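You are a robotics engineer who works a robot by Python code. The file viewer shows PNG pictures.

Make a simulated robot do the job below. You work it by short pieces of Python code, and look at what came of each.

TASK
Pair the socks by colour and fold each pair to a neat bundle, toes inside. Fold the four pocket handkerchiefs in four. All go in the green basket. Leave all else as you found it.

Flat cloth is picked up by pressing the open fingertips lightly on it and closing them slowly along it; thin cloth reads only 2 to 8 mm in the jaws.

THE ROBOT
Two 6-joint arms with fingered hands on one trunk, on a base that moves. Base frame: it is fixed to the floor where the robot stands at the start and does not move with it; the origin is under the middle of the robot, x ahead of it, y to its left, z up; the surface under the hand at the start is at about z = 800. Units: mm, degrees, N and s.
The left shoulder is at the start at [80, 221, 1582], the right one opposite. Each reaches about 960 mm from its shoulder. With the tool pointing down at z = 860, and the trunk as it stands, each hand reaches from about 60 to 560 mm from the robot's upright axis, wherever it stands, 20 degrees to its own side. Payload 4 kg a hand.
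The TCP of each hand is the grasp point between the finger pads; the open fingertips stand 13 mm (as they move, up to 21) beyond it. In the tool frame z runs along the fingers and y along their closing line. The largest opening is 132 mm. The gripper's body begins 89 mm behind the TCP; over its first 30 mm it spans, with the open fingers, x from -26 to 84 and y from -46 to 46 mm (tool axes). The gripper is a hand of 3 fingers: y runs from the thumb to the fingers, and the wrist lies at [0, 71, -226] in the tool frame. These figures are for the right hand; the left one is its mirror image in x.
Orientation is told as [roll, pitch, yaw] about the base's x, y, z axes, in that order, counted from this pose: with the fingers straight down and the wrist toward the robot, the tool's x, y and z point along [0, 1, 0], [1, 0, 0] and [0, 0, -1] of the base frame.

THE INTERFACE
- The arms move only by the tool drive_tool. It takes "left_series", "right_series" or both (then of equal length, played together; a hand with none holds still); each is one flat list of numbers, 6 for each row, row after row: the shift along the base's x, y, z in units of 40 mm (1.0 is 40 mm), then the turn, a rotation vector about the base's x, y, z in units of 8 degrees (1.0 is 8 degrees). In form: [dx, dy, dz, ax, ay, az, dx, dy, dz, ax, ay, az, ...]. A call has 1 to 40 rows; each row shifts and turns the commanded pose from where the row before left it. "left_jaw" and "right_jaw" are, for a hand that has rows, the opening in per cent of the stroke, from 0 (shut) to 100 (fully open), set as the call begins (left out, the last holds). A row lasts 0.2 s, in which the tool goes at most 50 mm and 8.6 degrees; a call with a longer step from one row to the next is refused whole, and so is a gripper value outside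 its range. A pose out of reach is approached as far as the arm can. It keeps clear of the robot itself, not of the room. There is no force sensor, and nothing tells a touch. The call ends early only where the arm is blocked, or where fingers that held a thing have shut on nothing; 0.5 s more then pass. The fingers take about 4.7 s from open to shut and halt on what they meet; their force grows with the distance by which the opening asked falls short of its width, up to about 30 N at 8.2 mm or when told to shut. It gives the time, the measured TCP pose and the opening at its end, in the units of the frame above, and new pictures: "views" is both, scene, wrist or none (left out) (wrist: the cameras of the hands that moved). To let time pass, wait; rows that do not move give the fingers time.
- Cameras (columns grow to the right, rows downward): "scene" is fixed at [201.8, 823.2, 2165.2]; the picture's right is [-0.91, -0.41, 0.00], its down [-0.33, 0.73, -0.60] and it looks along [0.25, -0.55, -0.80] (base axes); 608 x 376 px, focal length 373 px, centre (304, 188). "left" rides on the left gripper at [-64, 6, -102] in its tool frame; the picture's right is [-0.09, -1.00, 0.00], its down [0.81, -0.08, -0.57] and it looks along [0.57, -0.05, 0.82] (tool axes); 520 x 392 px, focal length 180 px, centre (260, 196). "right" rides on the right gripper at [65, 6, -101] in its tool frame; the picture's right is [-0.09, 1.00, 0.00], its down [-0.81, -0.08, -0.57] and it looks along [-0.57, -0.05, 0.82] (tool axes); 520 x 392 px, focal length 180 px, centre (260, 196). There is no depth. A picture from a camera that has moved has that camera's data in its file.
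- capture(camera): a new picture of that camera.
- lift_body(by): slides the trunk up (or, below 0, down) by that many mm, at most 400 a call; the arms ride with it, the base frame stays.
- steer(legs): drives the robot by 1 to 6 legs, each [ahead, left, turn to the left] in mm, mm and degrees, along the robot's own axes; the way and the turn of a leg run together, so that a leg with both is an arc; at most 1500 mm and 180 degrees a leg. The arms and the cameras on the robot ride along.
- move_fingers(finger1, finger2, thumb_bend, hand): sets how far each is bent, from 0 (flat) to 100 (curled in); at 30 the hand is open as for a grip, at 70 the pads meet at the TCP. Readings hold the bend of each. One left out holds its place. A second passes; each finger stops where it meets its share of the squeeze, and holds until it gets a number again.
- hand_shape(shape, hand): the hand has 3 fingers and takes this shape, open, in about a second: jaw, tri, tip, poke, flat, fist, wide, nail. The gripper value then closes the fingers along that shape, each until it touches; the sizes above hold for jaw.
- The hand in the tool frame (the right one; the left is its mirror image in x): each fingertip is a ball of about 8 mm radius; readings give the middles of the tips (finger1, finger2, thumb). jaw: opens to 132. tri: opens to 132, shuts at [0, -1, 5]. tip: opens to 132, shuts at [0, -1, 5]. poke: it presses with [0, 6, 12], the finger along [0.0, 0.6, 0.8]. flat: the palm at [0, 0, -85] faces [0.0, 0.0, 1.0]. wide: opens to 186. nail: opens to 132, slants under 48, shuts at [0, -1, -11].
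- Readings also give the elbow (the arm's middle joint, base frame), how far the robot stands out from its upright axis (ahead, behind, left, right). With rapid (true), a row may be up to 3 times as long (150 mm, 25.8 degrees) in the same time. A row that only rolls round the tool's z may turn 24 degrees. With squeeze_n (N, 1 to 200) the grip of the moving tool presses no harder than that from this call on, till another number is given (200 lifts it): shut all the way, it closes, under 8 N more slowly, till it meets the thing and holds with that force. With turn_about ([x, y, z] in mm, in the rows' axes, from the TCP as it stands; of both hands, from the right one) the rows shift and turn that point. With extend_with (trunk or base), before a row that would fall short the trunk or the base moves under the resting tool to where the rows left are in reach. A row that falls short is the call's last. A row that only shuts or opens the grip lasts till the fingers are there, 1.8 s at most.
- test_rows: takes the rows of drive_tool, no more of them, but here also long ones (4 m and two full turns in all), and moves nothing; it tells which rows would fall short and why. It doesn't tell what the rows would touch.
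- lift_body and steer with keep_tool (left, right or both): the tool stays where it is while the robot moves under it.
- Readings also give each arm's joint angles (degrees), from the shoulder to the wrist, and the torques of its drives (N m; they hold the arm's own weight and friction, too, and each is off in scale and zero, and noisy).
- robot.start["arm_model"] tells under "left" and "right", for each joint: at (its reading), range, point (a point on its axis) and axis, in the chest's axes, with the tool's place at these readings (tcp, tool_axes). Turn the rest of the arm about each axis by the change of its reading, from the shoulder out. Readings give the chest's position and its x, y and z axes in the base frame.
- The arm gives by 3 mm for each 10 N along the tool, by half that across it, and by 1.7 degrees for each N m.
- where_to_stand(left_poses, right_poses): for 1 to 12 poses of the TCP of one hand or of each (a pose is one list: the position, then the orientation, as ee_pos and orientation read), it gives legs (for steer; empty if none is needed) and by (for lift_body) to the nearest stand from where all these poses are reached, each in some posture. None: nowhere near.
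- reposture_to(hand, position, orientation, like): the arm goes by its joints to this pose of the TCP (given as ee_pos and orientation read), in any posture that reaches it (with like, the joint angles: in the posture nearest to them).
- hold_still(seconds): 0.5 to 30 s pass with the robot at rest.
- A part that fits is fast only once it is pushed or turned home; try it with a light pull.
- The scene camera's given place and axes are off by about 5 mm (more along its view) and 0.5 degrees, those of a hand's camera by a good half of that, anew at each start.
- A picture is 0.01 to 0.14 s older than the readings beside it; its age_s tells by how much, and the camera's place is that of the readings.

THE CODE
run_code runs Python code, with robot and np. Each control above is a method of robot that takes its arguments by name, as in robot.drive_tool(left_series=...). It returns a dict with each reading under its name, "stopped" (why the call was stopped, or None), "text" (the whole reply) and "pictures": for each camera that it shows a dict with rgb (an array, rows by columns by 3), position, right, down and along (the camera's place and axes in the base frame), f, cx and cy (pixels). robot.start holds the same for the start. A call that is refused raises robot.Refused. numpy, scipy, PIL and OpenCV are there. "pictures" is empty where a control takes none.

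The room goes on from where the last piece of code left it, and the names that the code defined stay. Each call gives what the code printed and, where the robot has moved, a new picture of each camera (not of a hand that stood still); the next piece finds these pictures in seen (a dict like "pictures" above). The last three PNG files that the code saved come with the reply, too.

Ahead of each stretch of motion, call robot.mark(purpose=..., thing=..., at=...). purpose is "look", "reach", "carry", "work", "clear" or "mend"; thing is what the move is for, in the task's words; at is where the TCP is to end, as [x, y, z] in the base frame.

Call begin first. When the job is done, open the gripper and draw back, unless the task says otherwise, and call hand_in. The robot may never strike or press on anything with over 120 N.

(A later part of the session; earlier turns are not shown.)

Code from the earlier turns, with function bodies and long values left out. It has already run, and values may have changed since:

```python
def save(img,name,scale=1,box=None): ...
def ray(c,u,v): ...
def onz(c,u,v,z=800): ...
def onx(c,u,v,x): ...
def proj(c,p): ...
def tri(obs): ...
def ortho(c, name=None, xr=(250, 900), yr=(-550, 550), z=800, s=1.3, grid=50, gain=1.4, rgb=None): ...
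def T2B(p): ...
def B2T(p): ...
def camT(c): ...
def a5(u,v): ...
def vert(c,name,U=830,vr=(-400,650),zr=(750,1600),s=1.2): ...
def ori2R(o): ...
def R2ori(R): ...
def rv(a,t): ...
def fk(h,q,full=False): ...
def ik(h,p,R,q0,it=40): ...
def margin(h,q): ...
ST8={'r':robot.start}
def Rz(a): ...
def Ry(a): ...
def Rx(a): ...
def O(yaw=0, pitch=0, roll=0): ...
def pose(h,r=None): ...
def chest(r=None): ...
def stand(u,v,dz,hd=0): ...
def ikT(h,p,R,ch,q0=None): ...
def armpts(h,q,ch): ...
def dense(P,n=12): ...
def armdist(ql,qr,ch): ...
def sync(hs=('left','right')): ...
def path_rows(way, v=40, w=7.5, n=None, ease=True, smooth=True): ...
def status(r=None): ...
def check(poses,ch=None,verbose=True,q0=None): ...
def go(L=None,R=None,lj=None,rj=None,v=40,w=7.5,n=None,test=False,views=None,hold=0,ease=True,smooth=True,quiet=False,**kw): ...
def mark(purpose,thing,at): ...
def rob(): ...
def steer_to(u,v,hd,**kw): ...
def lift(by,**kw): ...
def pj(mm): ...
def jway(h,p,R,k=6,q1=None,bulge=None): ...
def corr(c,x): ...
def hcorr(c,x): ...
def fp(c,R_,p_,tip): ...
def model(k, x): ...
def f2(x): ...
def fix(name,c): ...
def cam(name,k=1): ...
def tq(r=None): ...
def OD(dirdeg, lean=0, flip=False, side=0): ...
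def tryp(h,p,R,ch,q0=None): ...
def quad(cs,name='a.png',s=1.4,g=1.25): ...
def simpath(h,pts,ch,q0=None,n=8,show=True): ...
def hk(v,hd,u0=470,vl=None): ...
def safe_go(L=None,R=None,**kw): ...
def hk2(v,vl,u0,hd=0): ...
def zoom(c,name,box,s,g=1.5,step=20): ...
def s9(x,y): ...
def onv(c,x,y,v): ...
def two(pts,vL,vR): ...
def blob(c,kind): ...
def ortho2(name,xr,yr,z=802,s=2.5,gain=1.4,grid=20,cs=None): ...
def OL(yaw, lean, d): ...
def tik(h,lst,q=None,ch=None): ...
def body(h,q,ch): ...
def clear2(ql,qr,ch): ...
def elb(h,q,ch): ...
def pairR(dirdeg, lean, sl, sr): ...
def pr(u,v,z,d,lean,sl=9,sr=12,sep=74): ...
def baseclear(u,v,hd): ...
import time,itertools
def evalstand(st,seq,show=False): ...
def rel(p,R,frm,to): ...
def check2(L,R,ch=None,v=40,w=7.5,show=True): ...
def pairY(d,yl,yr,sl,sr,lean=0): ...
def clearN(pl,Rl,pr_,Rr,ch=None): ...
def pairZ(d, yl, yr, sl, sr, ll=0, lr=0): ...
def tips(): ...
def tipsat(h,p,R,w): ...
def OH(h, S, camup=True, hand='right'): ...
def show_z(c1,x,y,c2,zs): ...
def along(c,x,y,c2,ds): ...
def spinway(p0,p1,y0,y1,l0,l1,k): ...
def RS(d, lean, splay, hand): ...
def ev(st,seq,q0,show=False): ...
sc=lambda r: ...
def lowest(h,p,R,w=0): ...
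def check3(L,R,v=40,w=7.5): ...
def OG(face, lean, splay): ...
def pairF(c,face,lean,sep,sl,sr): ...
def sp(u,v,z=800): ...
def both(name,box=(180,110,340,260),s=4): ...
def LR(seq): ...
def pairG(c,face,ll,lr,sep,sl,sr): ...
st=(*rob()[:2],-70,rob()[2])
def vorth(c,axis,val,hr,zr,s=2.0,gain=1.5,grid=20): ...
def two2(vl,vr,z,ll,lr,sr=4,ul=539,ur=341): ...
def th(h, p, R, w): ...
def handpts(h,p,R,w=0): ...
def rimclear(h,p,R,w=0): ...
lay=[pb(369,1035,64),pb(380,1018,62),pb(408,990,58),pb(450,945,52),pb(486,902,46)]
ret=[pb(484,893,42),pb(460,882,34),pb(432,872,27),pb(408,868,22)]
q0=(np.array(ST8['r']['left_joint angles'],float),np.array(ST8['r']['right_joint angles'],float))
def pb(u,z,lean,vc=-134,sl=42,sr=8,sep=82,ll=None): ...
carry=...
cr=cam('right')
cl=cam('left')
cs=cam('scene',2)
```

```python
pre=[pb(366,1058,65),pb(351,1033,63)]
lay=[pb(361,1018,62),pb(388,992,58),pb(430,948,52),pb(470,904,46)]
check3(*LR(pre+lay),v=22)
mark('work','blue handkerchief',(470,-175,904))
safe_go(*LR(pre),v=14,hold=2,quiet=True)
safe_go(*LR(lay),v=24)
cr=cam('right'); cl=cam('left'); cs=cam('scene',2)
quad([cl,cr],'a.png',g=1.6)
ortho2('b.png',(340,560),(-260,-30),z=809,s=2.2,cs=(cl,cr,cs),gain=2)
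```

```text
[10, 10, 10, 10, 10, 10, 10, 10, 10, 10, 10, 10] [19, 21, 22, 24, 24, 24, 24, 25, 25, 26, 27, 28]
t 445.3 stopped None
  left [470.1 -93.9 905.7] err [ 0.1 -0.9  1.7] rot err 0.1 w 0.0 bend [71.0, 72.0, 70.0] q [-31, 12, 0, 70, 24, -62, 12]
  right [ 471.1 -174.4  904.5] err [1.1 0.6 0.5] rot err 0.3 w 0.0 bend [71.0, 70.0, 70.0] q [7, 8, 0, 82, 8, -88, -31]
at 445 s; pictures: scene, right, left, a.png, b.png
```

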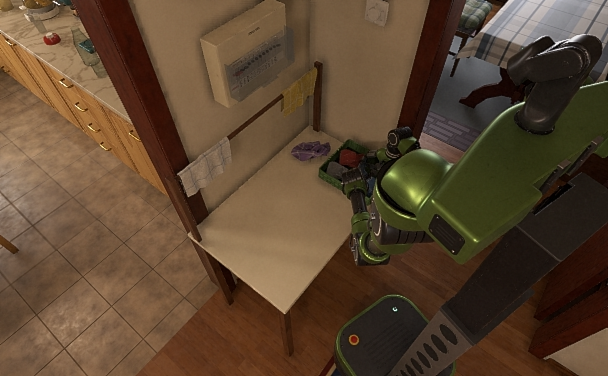

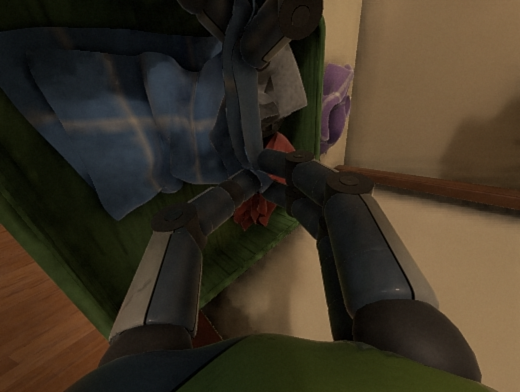

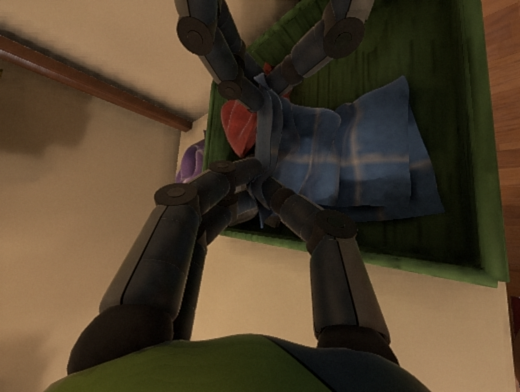

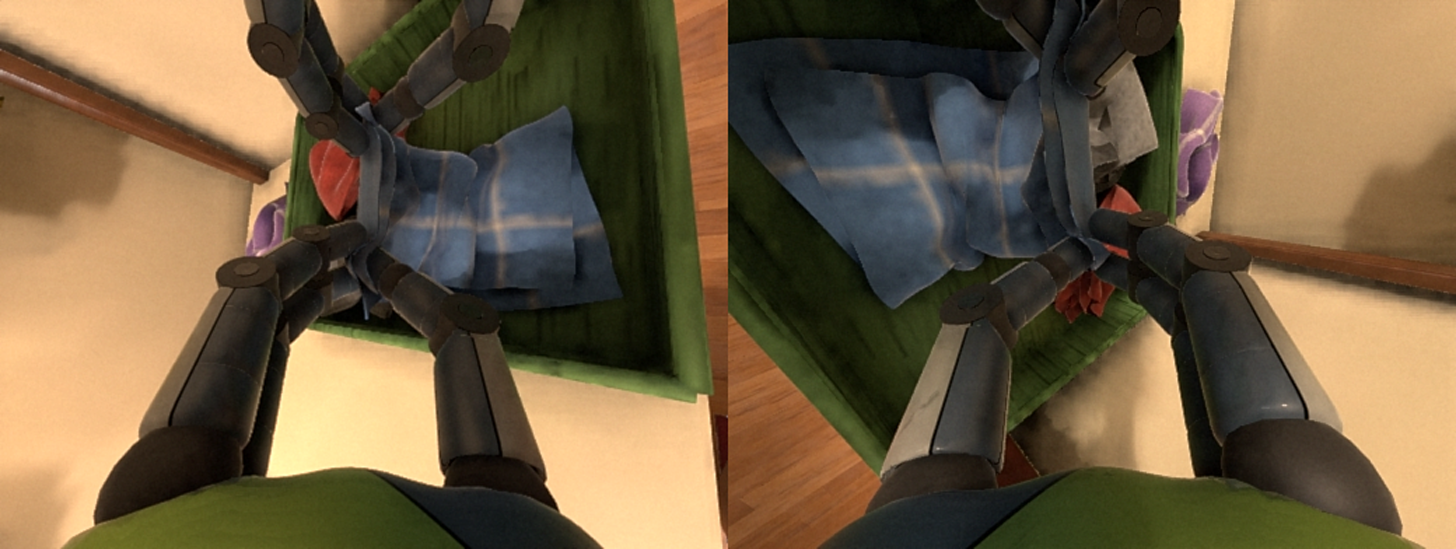

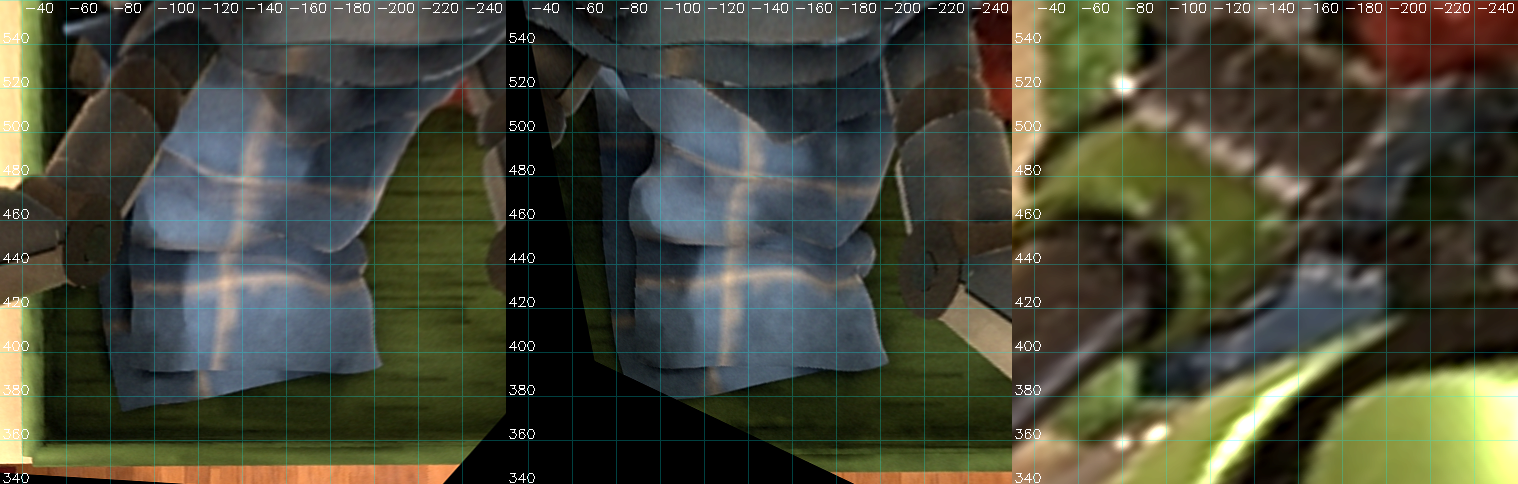

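```python
s=[pb(492,918,48),pb(515,918,46)]
print([(rimclear('left',*x[0]),rimclear('right',*x[1])) for x in s])
safe_go(*LR(s),v=14)
cr=cam('right'); cl=cam('left')
quad([cl,cr],'a.png',g=1.6)
ortho2('b.png',(340,580),(-260,-30),z=809,s=3,cs=(cl,cr),gain=2)
```

```text
[((67, 31, 173), (65, 115, 19)), ((87, 33, 173), (84, 115, 19))]
t 446.9 stopped None
  left [515.3 -92.9 918.9] err [0.3 0.1 0.9] rot err 0.2 w 0.0 bend [71.0, 72.0, 70.0] q [-27, 17, 0, 66, 26, -64, 8]
  right [ 516.3 -173.6  918. ] err [1.3 1.4 0. ] rot err 0.1 w 0.0 bend [71.0, 70.0, 70.0] q [5, 15, 0, 76, 8, -88, -28]
at 447 s; pictures: scene, right, left, a.png, b.png
```

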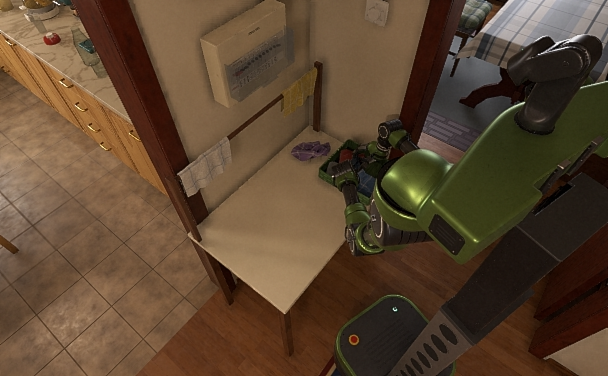

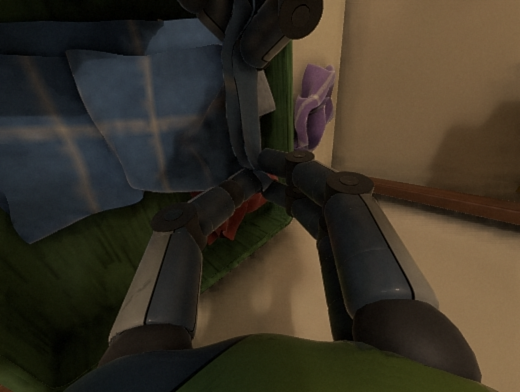

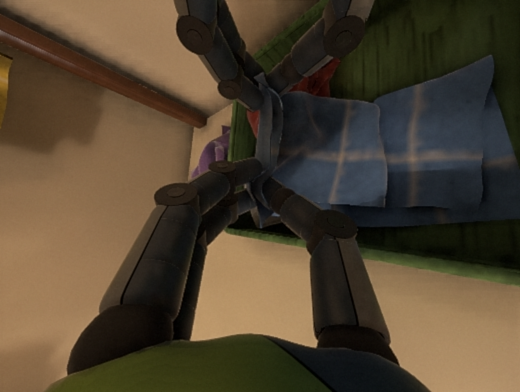

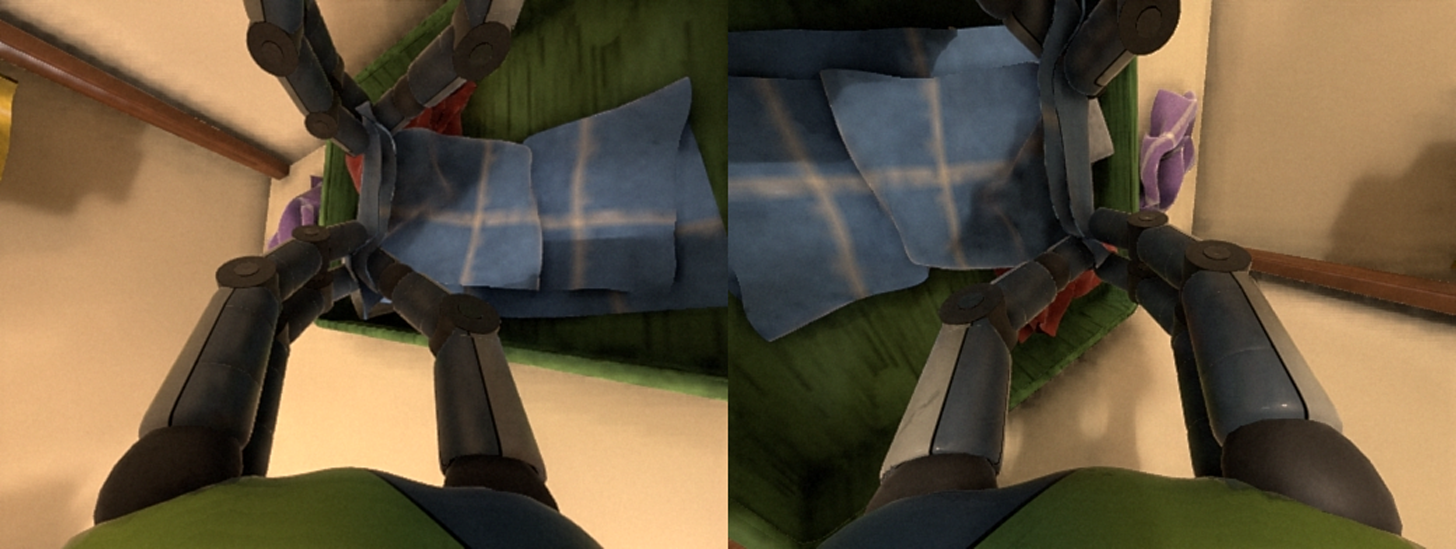

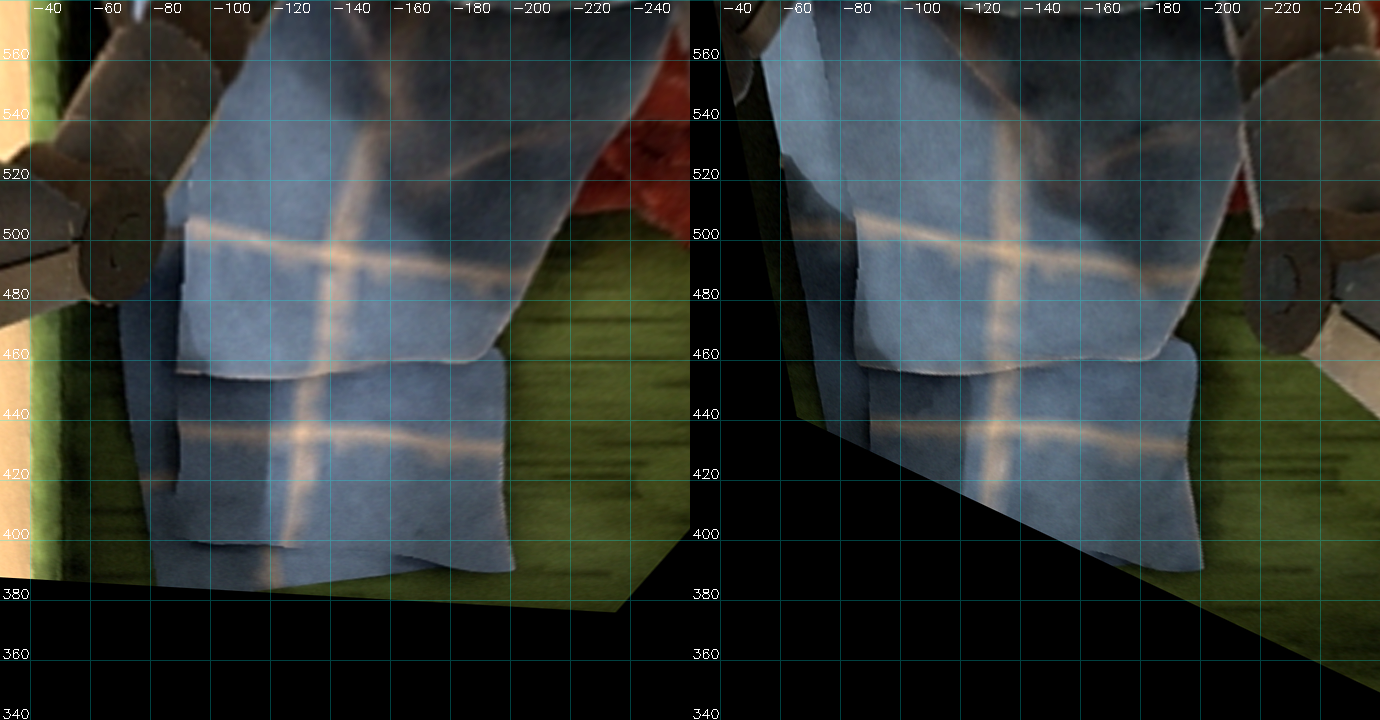

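```python
s=[pb(490,960,54),pb(445,998,60)]
s2=[pb(478,968,56),pb(530,918,50),pb(556,892,48)]
q0=(np.array(ST8['r']['left_joint angles'],float),np.array(ST8['r']['right_joint angles'],float))
print(ev(st,s+s2,q0),[(rimclear('left',*x[0]),rimclear('right',*x[1])) for x in s2])
mark('mend','blue handkerchief',(556,-175,892))
safe_go(*LR(s),v=20,quiet=True)
cr=cam('right'); cl=cam('left')
quad([cl,cr],'a.png',g=1.6)
```

```text
(0, 27, 10) [((89, 73, 173), (90, 142, 19)), ((100, 29, 173), (96, 115, 19)), ((116, 6, 173), (108, 104, 19))]
at 449 s; pictures: scene, right, left, a.png
```

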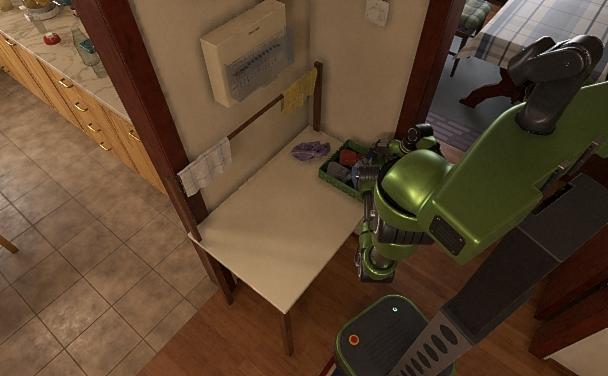

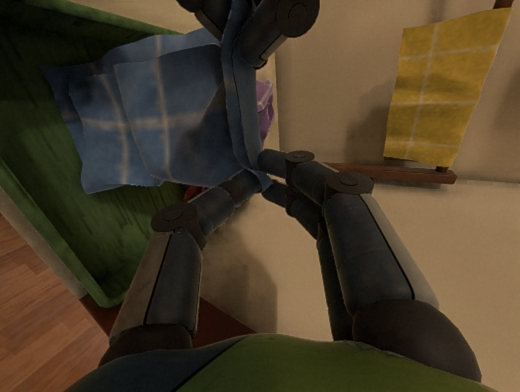

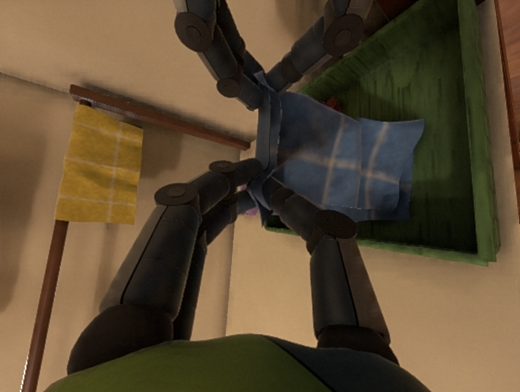

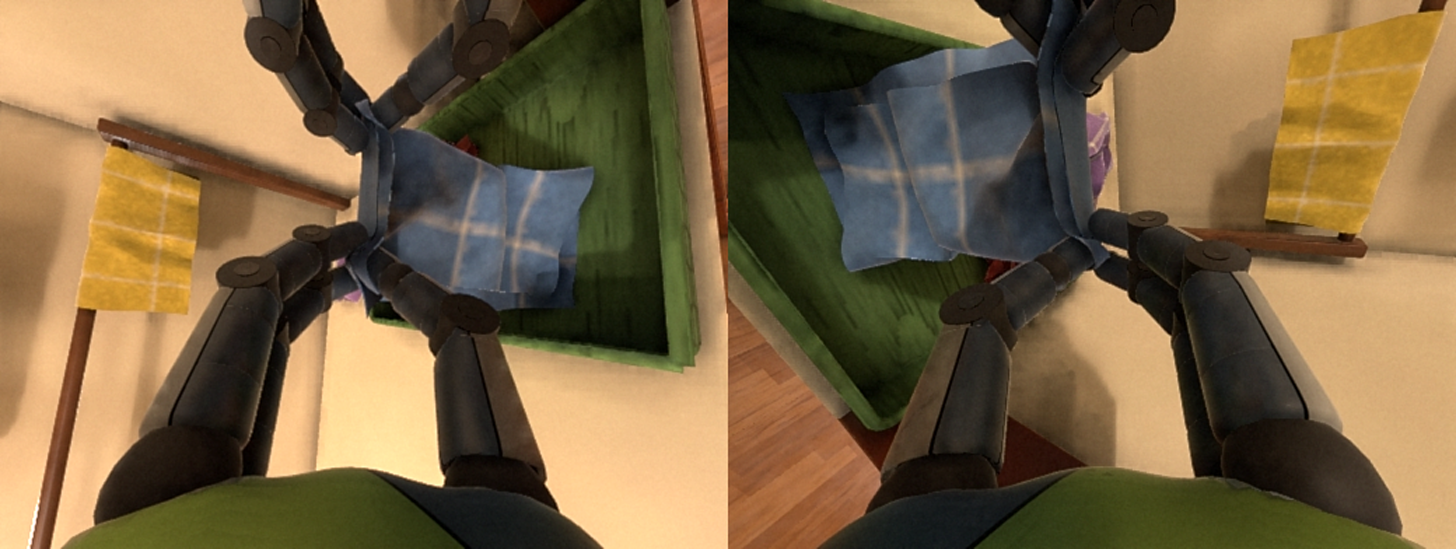

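```python
s=[pb(420,1035,63),pb(352,1042,64)]
safe_go(*LR(s),v=26,quiet=True)
time.sleep(1.5)
cr=cam('right'); cl=cam('left')
zoom(cl,'a.png',(250,80,450,260),5,g=2,step=10);zoom(cr,'b.png',(40,10,270,210),4,g=2,step=10)
```

```text
at 452 s; pictures: scene, right, left, a.png, b.png
```

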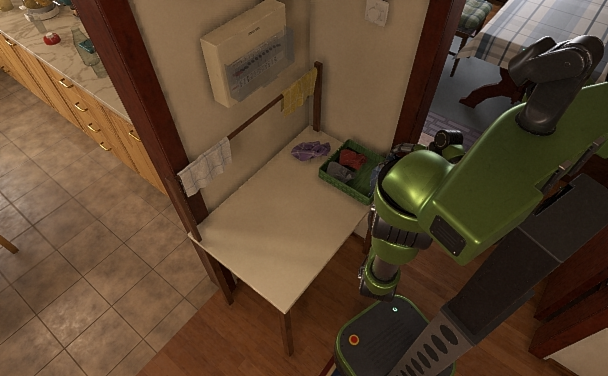

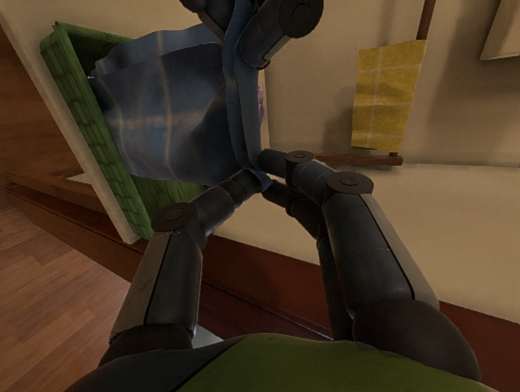

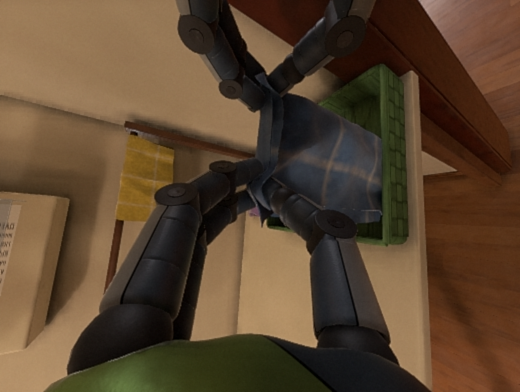

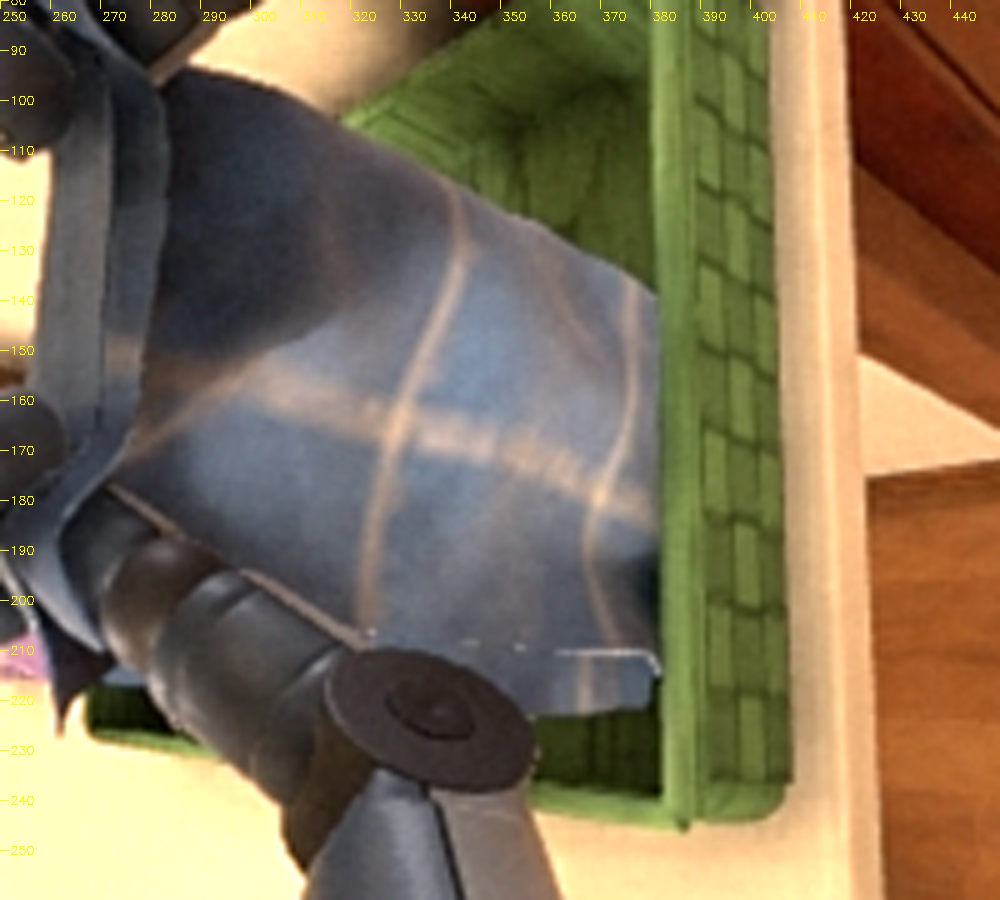

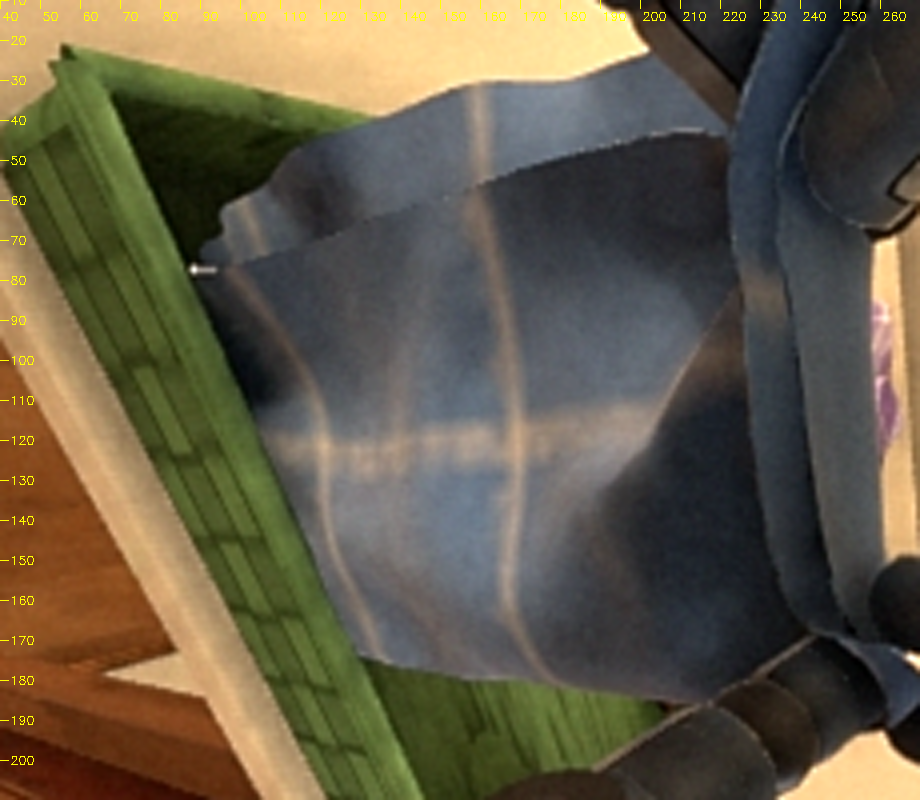

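```python
lay=[pb(350,1028,63),pb(362,1016,62),pb(398,994,59),pb(458,954,54),pb(518,912,50),pb(546,893,48)]
mark('work','blue handkerchief',(546,-175,893))
safe_go(*LR(lay),v=24)
cr=cam('right'); cl=cam('left')
quad([cl,cr],'a.png',g=1.6)
ortho2('b.png',(340,580),(-260,-30),z=809,s=3,cs=(cl,cr),gain=2)
```

```text
t 454.5 stopped None
  left [546.4 -92.9 892.7] err [ 0.4  0.1 -0.3] rot err 0.3 w 0.0 bend [71.0, 72.0, 70.0] q [-25, 23, 0, 53, 28, -57, 1]
  right [ 546.9 -173.5  892.9] err [ 0.9  1.5 -0.1] rot err 0.2 w 0.0 bend [71.0, 70.0, 70.0] q [4, 19, 0, 65, 8, -79, -28]
at 455 s; pictures: scene, right, left, a.png, b.png
```

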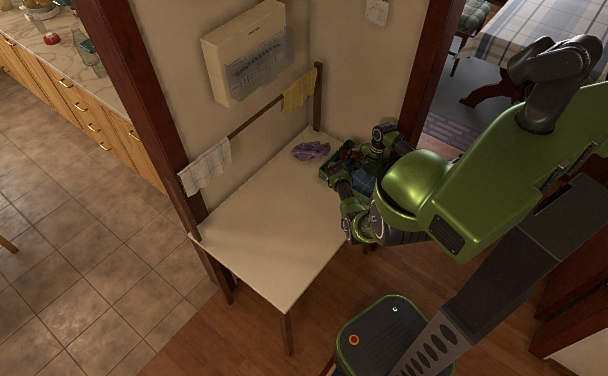

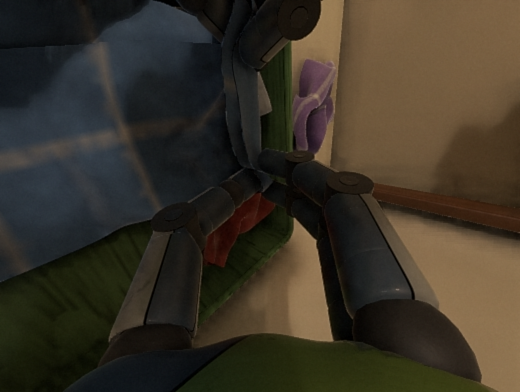

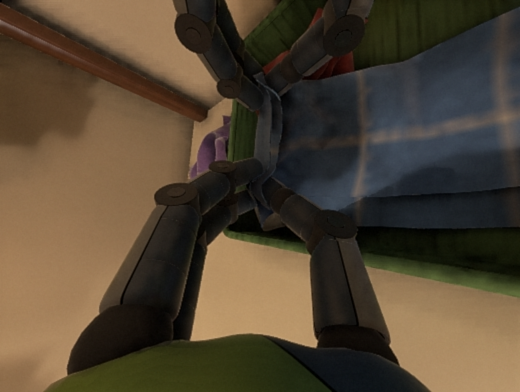

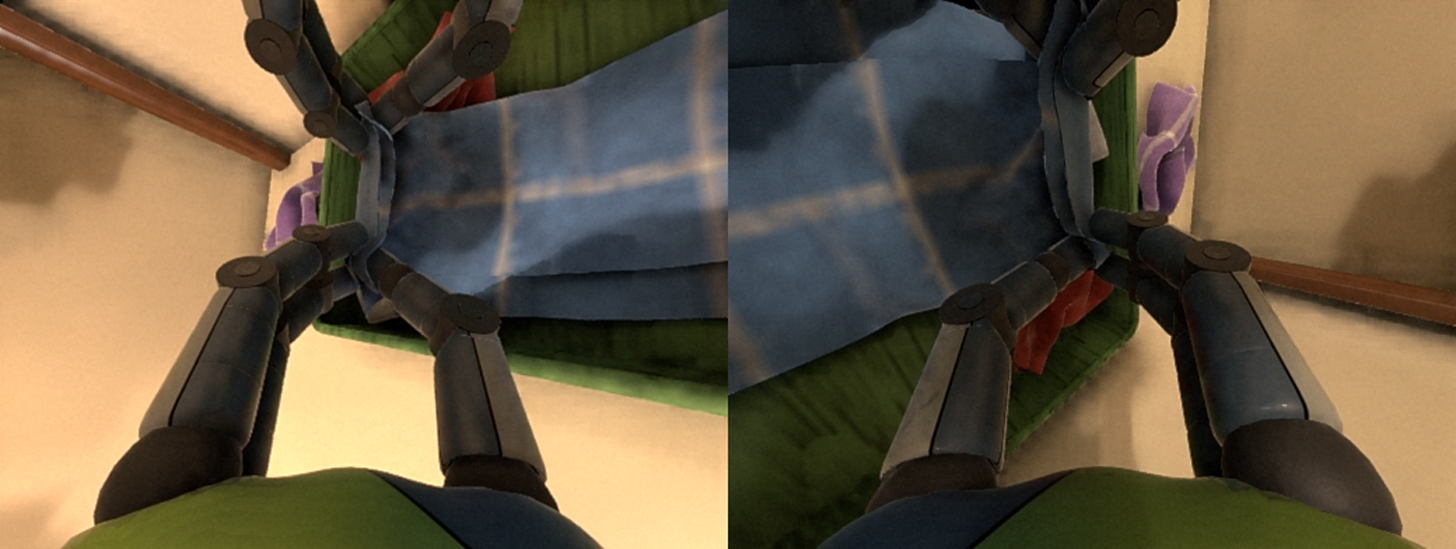

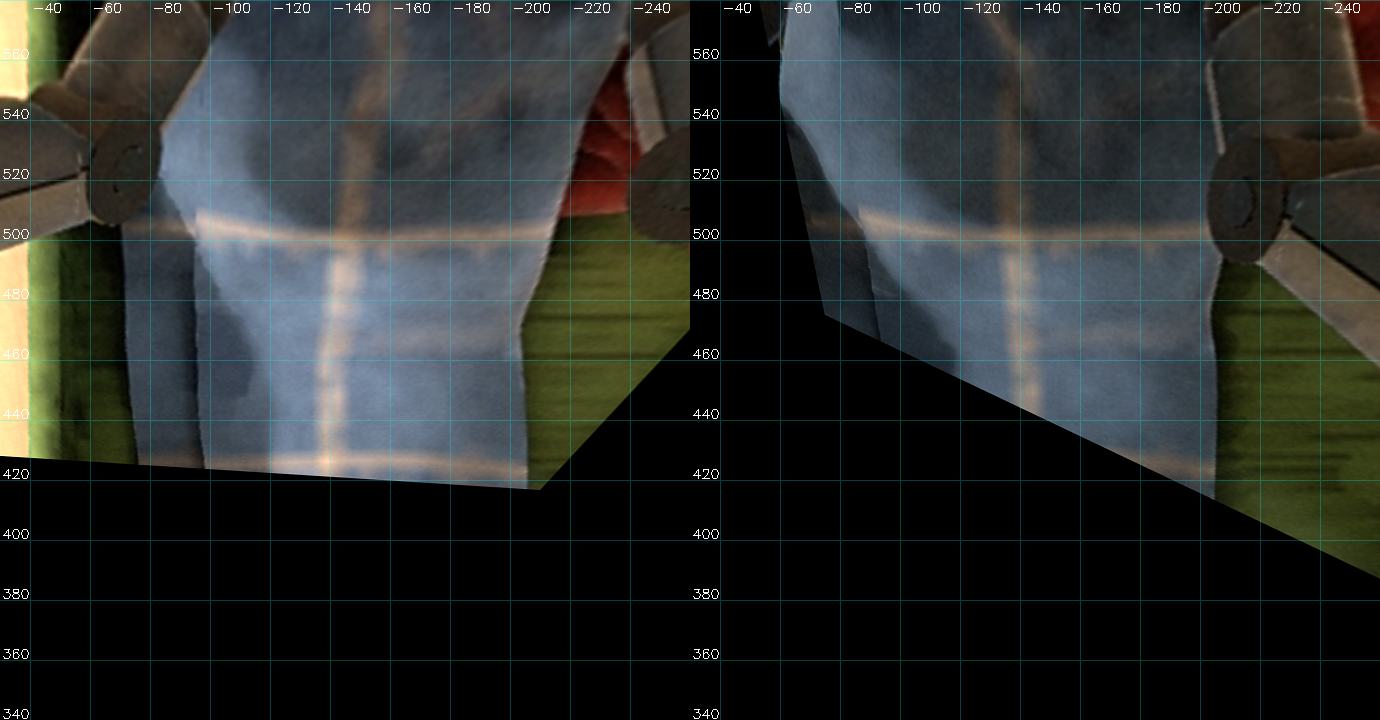

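```python
s=[pb(520,903,45),pb(488,902,40),pb(455,890,33)]
safe_go(*LR(s),v=18,quiet=True)
cr=cam('right'); cl=cam('left');cs=cam('scene',2)
quad([cl,cr],'a.png',g=1.6)
ortho2('b.png',(340,580),(-260,-30),z=809,s=3,cs=(cl,cr),gain=2)
```

```text
at 457 s; pictures: scene, right, left, a.png, b.png
```

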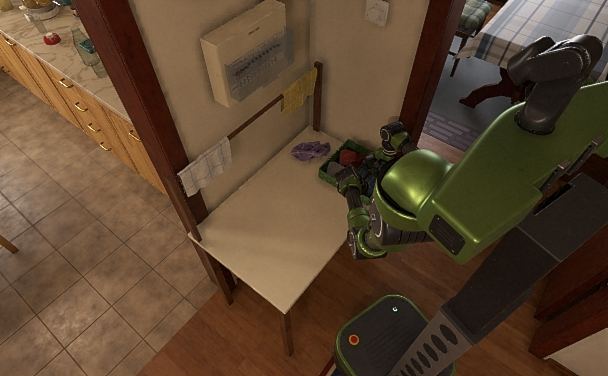

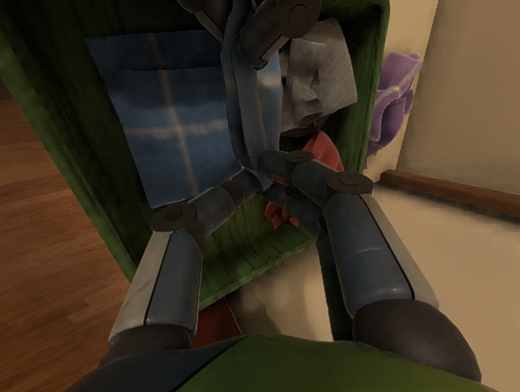

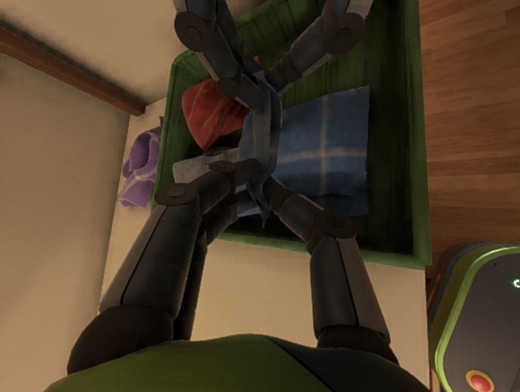

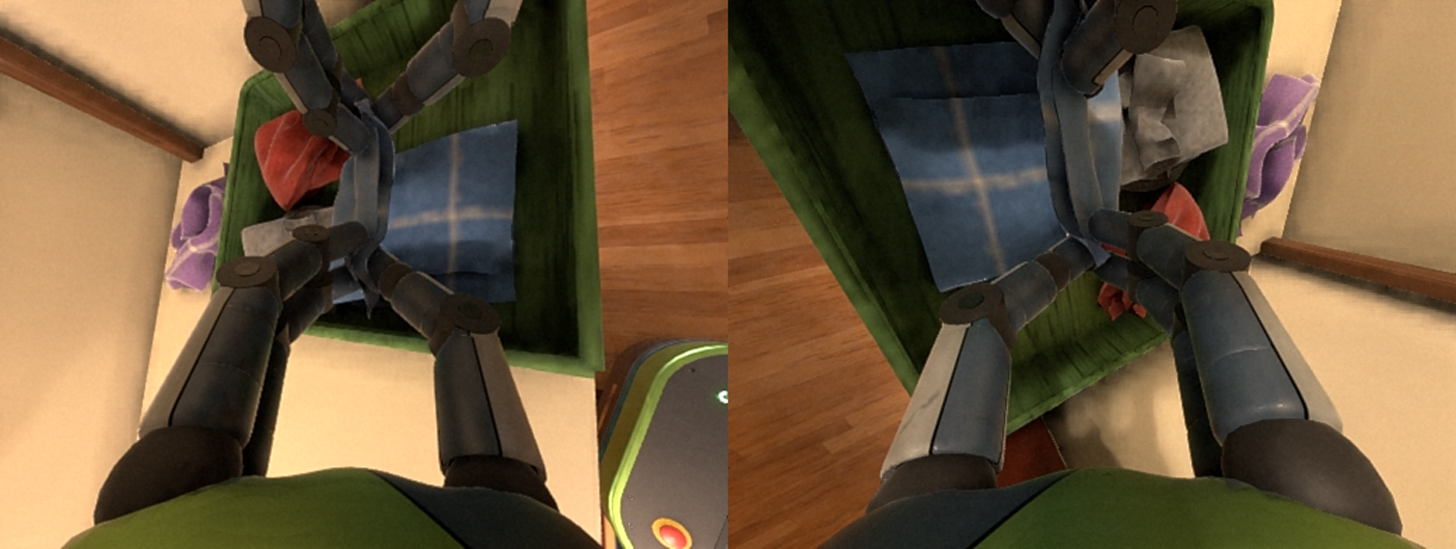

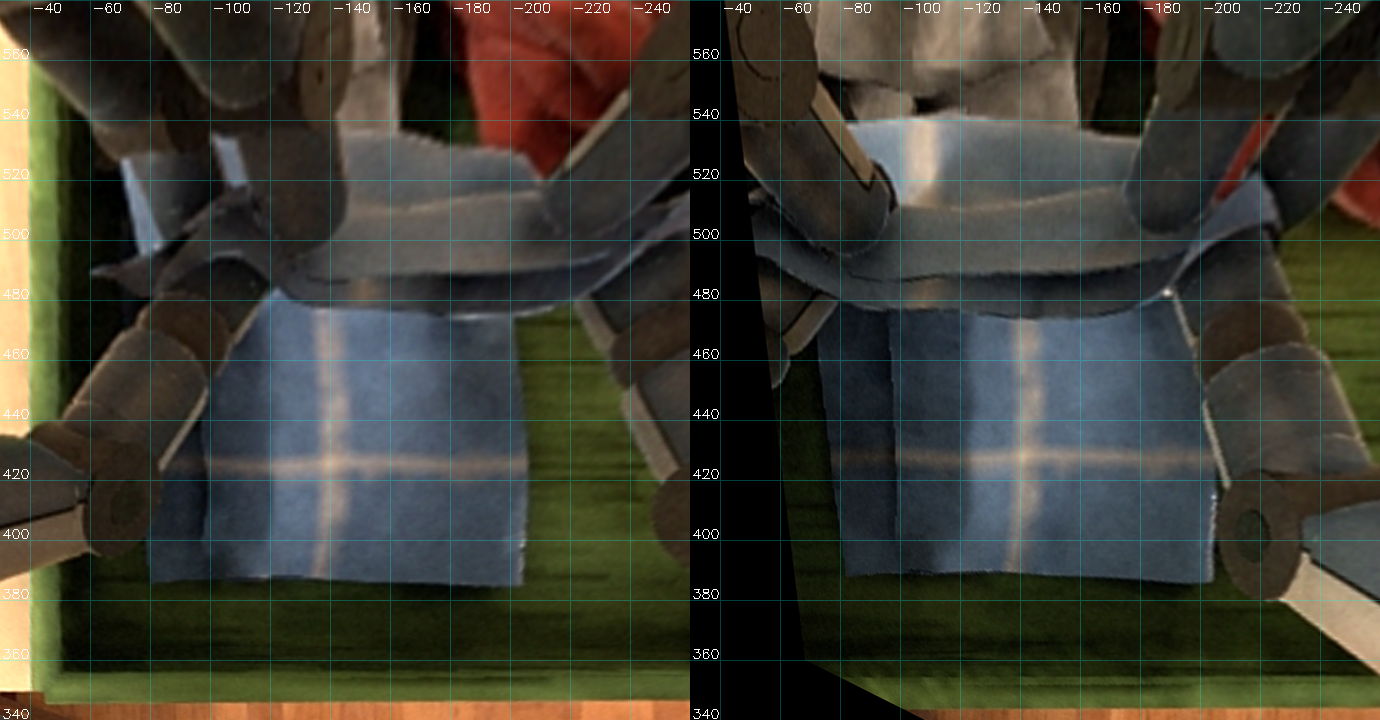

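```python
s=[pb(432,878,27,-140,sr=7,sl=43),pb(410,871,20,-143,sr=7,sl=43)]
print([(rimclear('left',*x[0],14),rimclear('right',*x[1],14)) for x in s]);check3(*LR(s),v=14)
safe_go(*LR(s),v=14)
cr=cam('right'); cl=cam('left');cs=cam('scene',2)
quad([cl,cr],'a.png',g=1.6)
ortho2('b.png',(340,580),(-260,-30),z=812,s=3,cs=(cl,cr),gain=2)
```

```text
[((10, 14, 167), (16, 106, 16)), ((3, 18, 164), (6, 107, 13))]
[10, 10, 10, 10, 10] [16, 14, 12, 9, 8]
t 458.6 stopped None
  left [ 410.  -101.5  870.4] err [ 0.   0.5 -0.6] rot err 0.3 w 0.0 bend [71.0, 72.0, 70.0] q [-29, 17, 0, 60, 43, -74, 13]
  right [ 412.  -182.5  871.1] err [2.  1.5 0.1] rot err 0.3 w 0.0 bend [71.0, 70.0, 70.0] q [5, 15, 0, 73, -3, -108, -27]
at 459 s; pictures: scene, right, left, a.png, b.png
```

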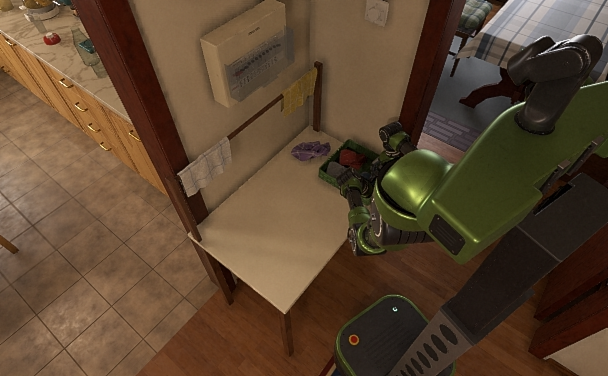

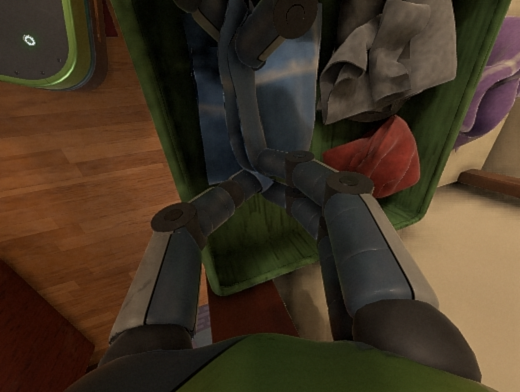

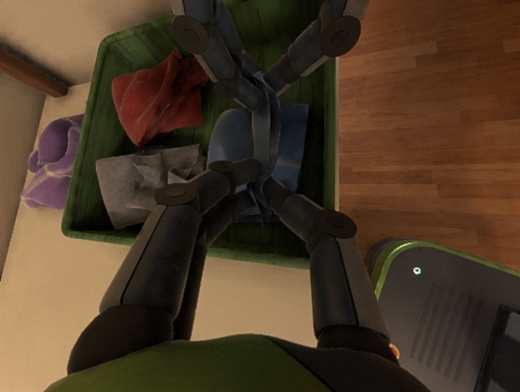

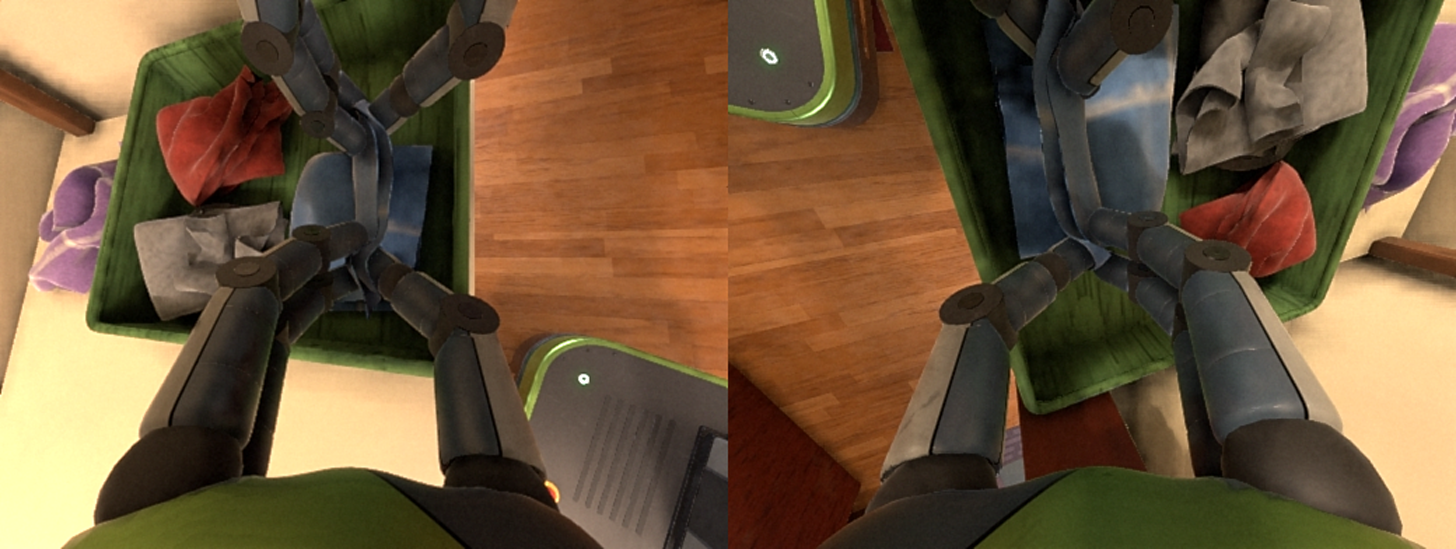

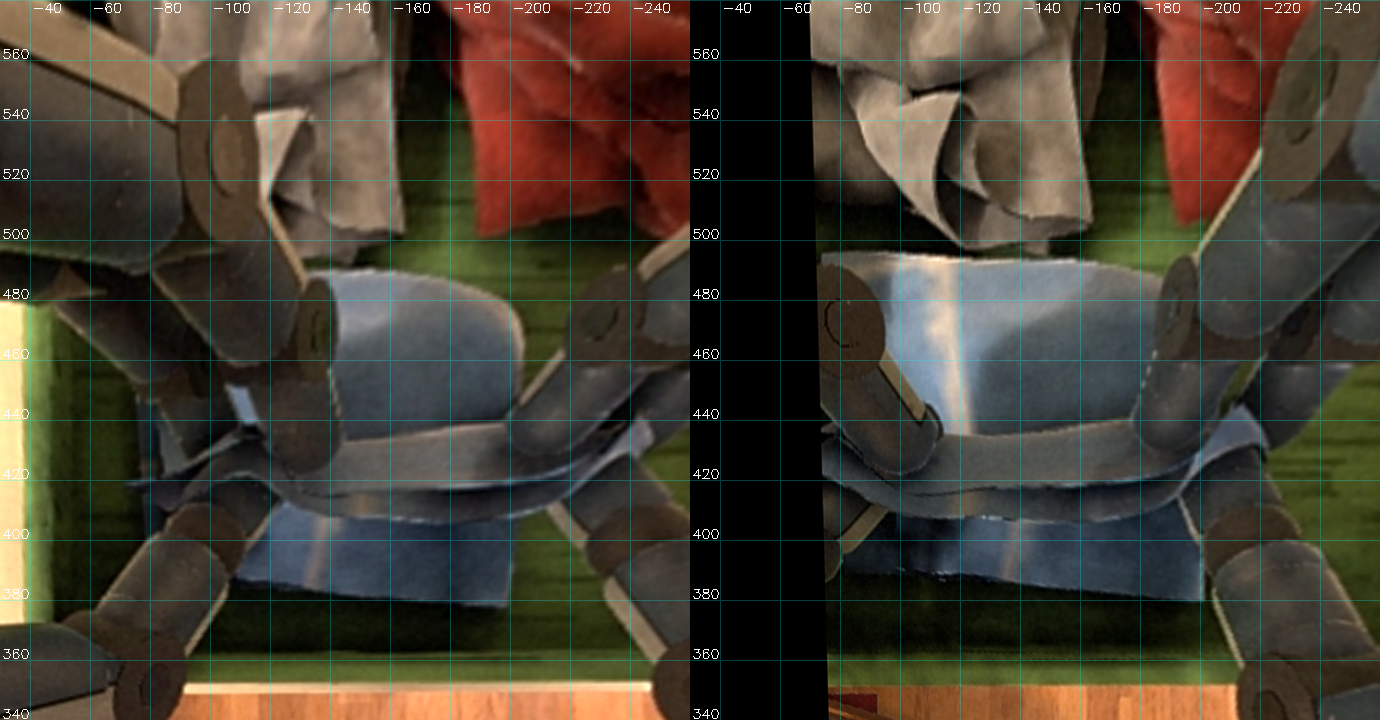

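```python
mark('clear','blue handkerchief',(385,-184,930))
go(L=[(None,None)],R=[(None,None)],lj=pj(16),rj=pj(16),hold=2,quiet=True)
s=[pb(402,884,24,-143,sr=7,sl=43),pb(390,925,38,-141,sr=7,sl=43,sep=90)]
check3(*LR(s),v=14)
safe_go(*LR(s),v=14)
cr=cam('right'); cl=cam('left');cs=cam('scene',2)
quad([cl,cr],'a.png',g=1.6)
ortho2('b.png',(340,580),(-260,-30),z=815,s=3,cs=(cl,cr),gain=2)
```

```text
[10, 10, 11, 13, 16, 18] [8, 8, 9, 11, 12, 13]
t 462.6 stopped None
  left [390.7 -94.5 926.5] err [0.7 1.5 1.5] rot err 0.3 w 16.3 bend [65.0, 65.0, 65.0] q [-36, 6, 0, 83, 28, -70, 21]
  right [ 391.2 -185.1  925.8] err [1.2 0.9 0.8] rot err 0.1 w 16.0 bend [65.0, 65.0, 65.0] q [11, 2, 0, 96, 3, -102, -32]
at 463 s; pictures: scene, right, left, a.png, b.png
```

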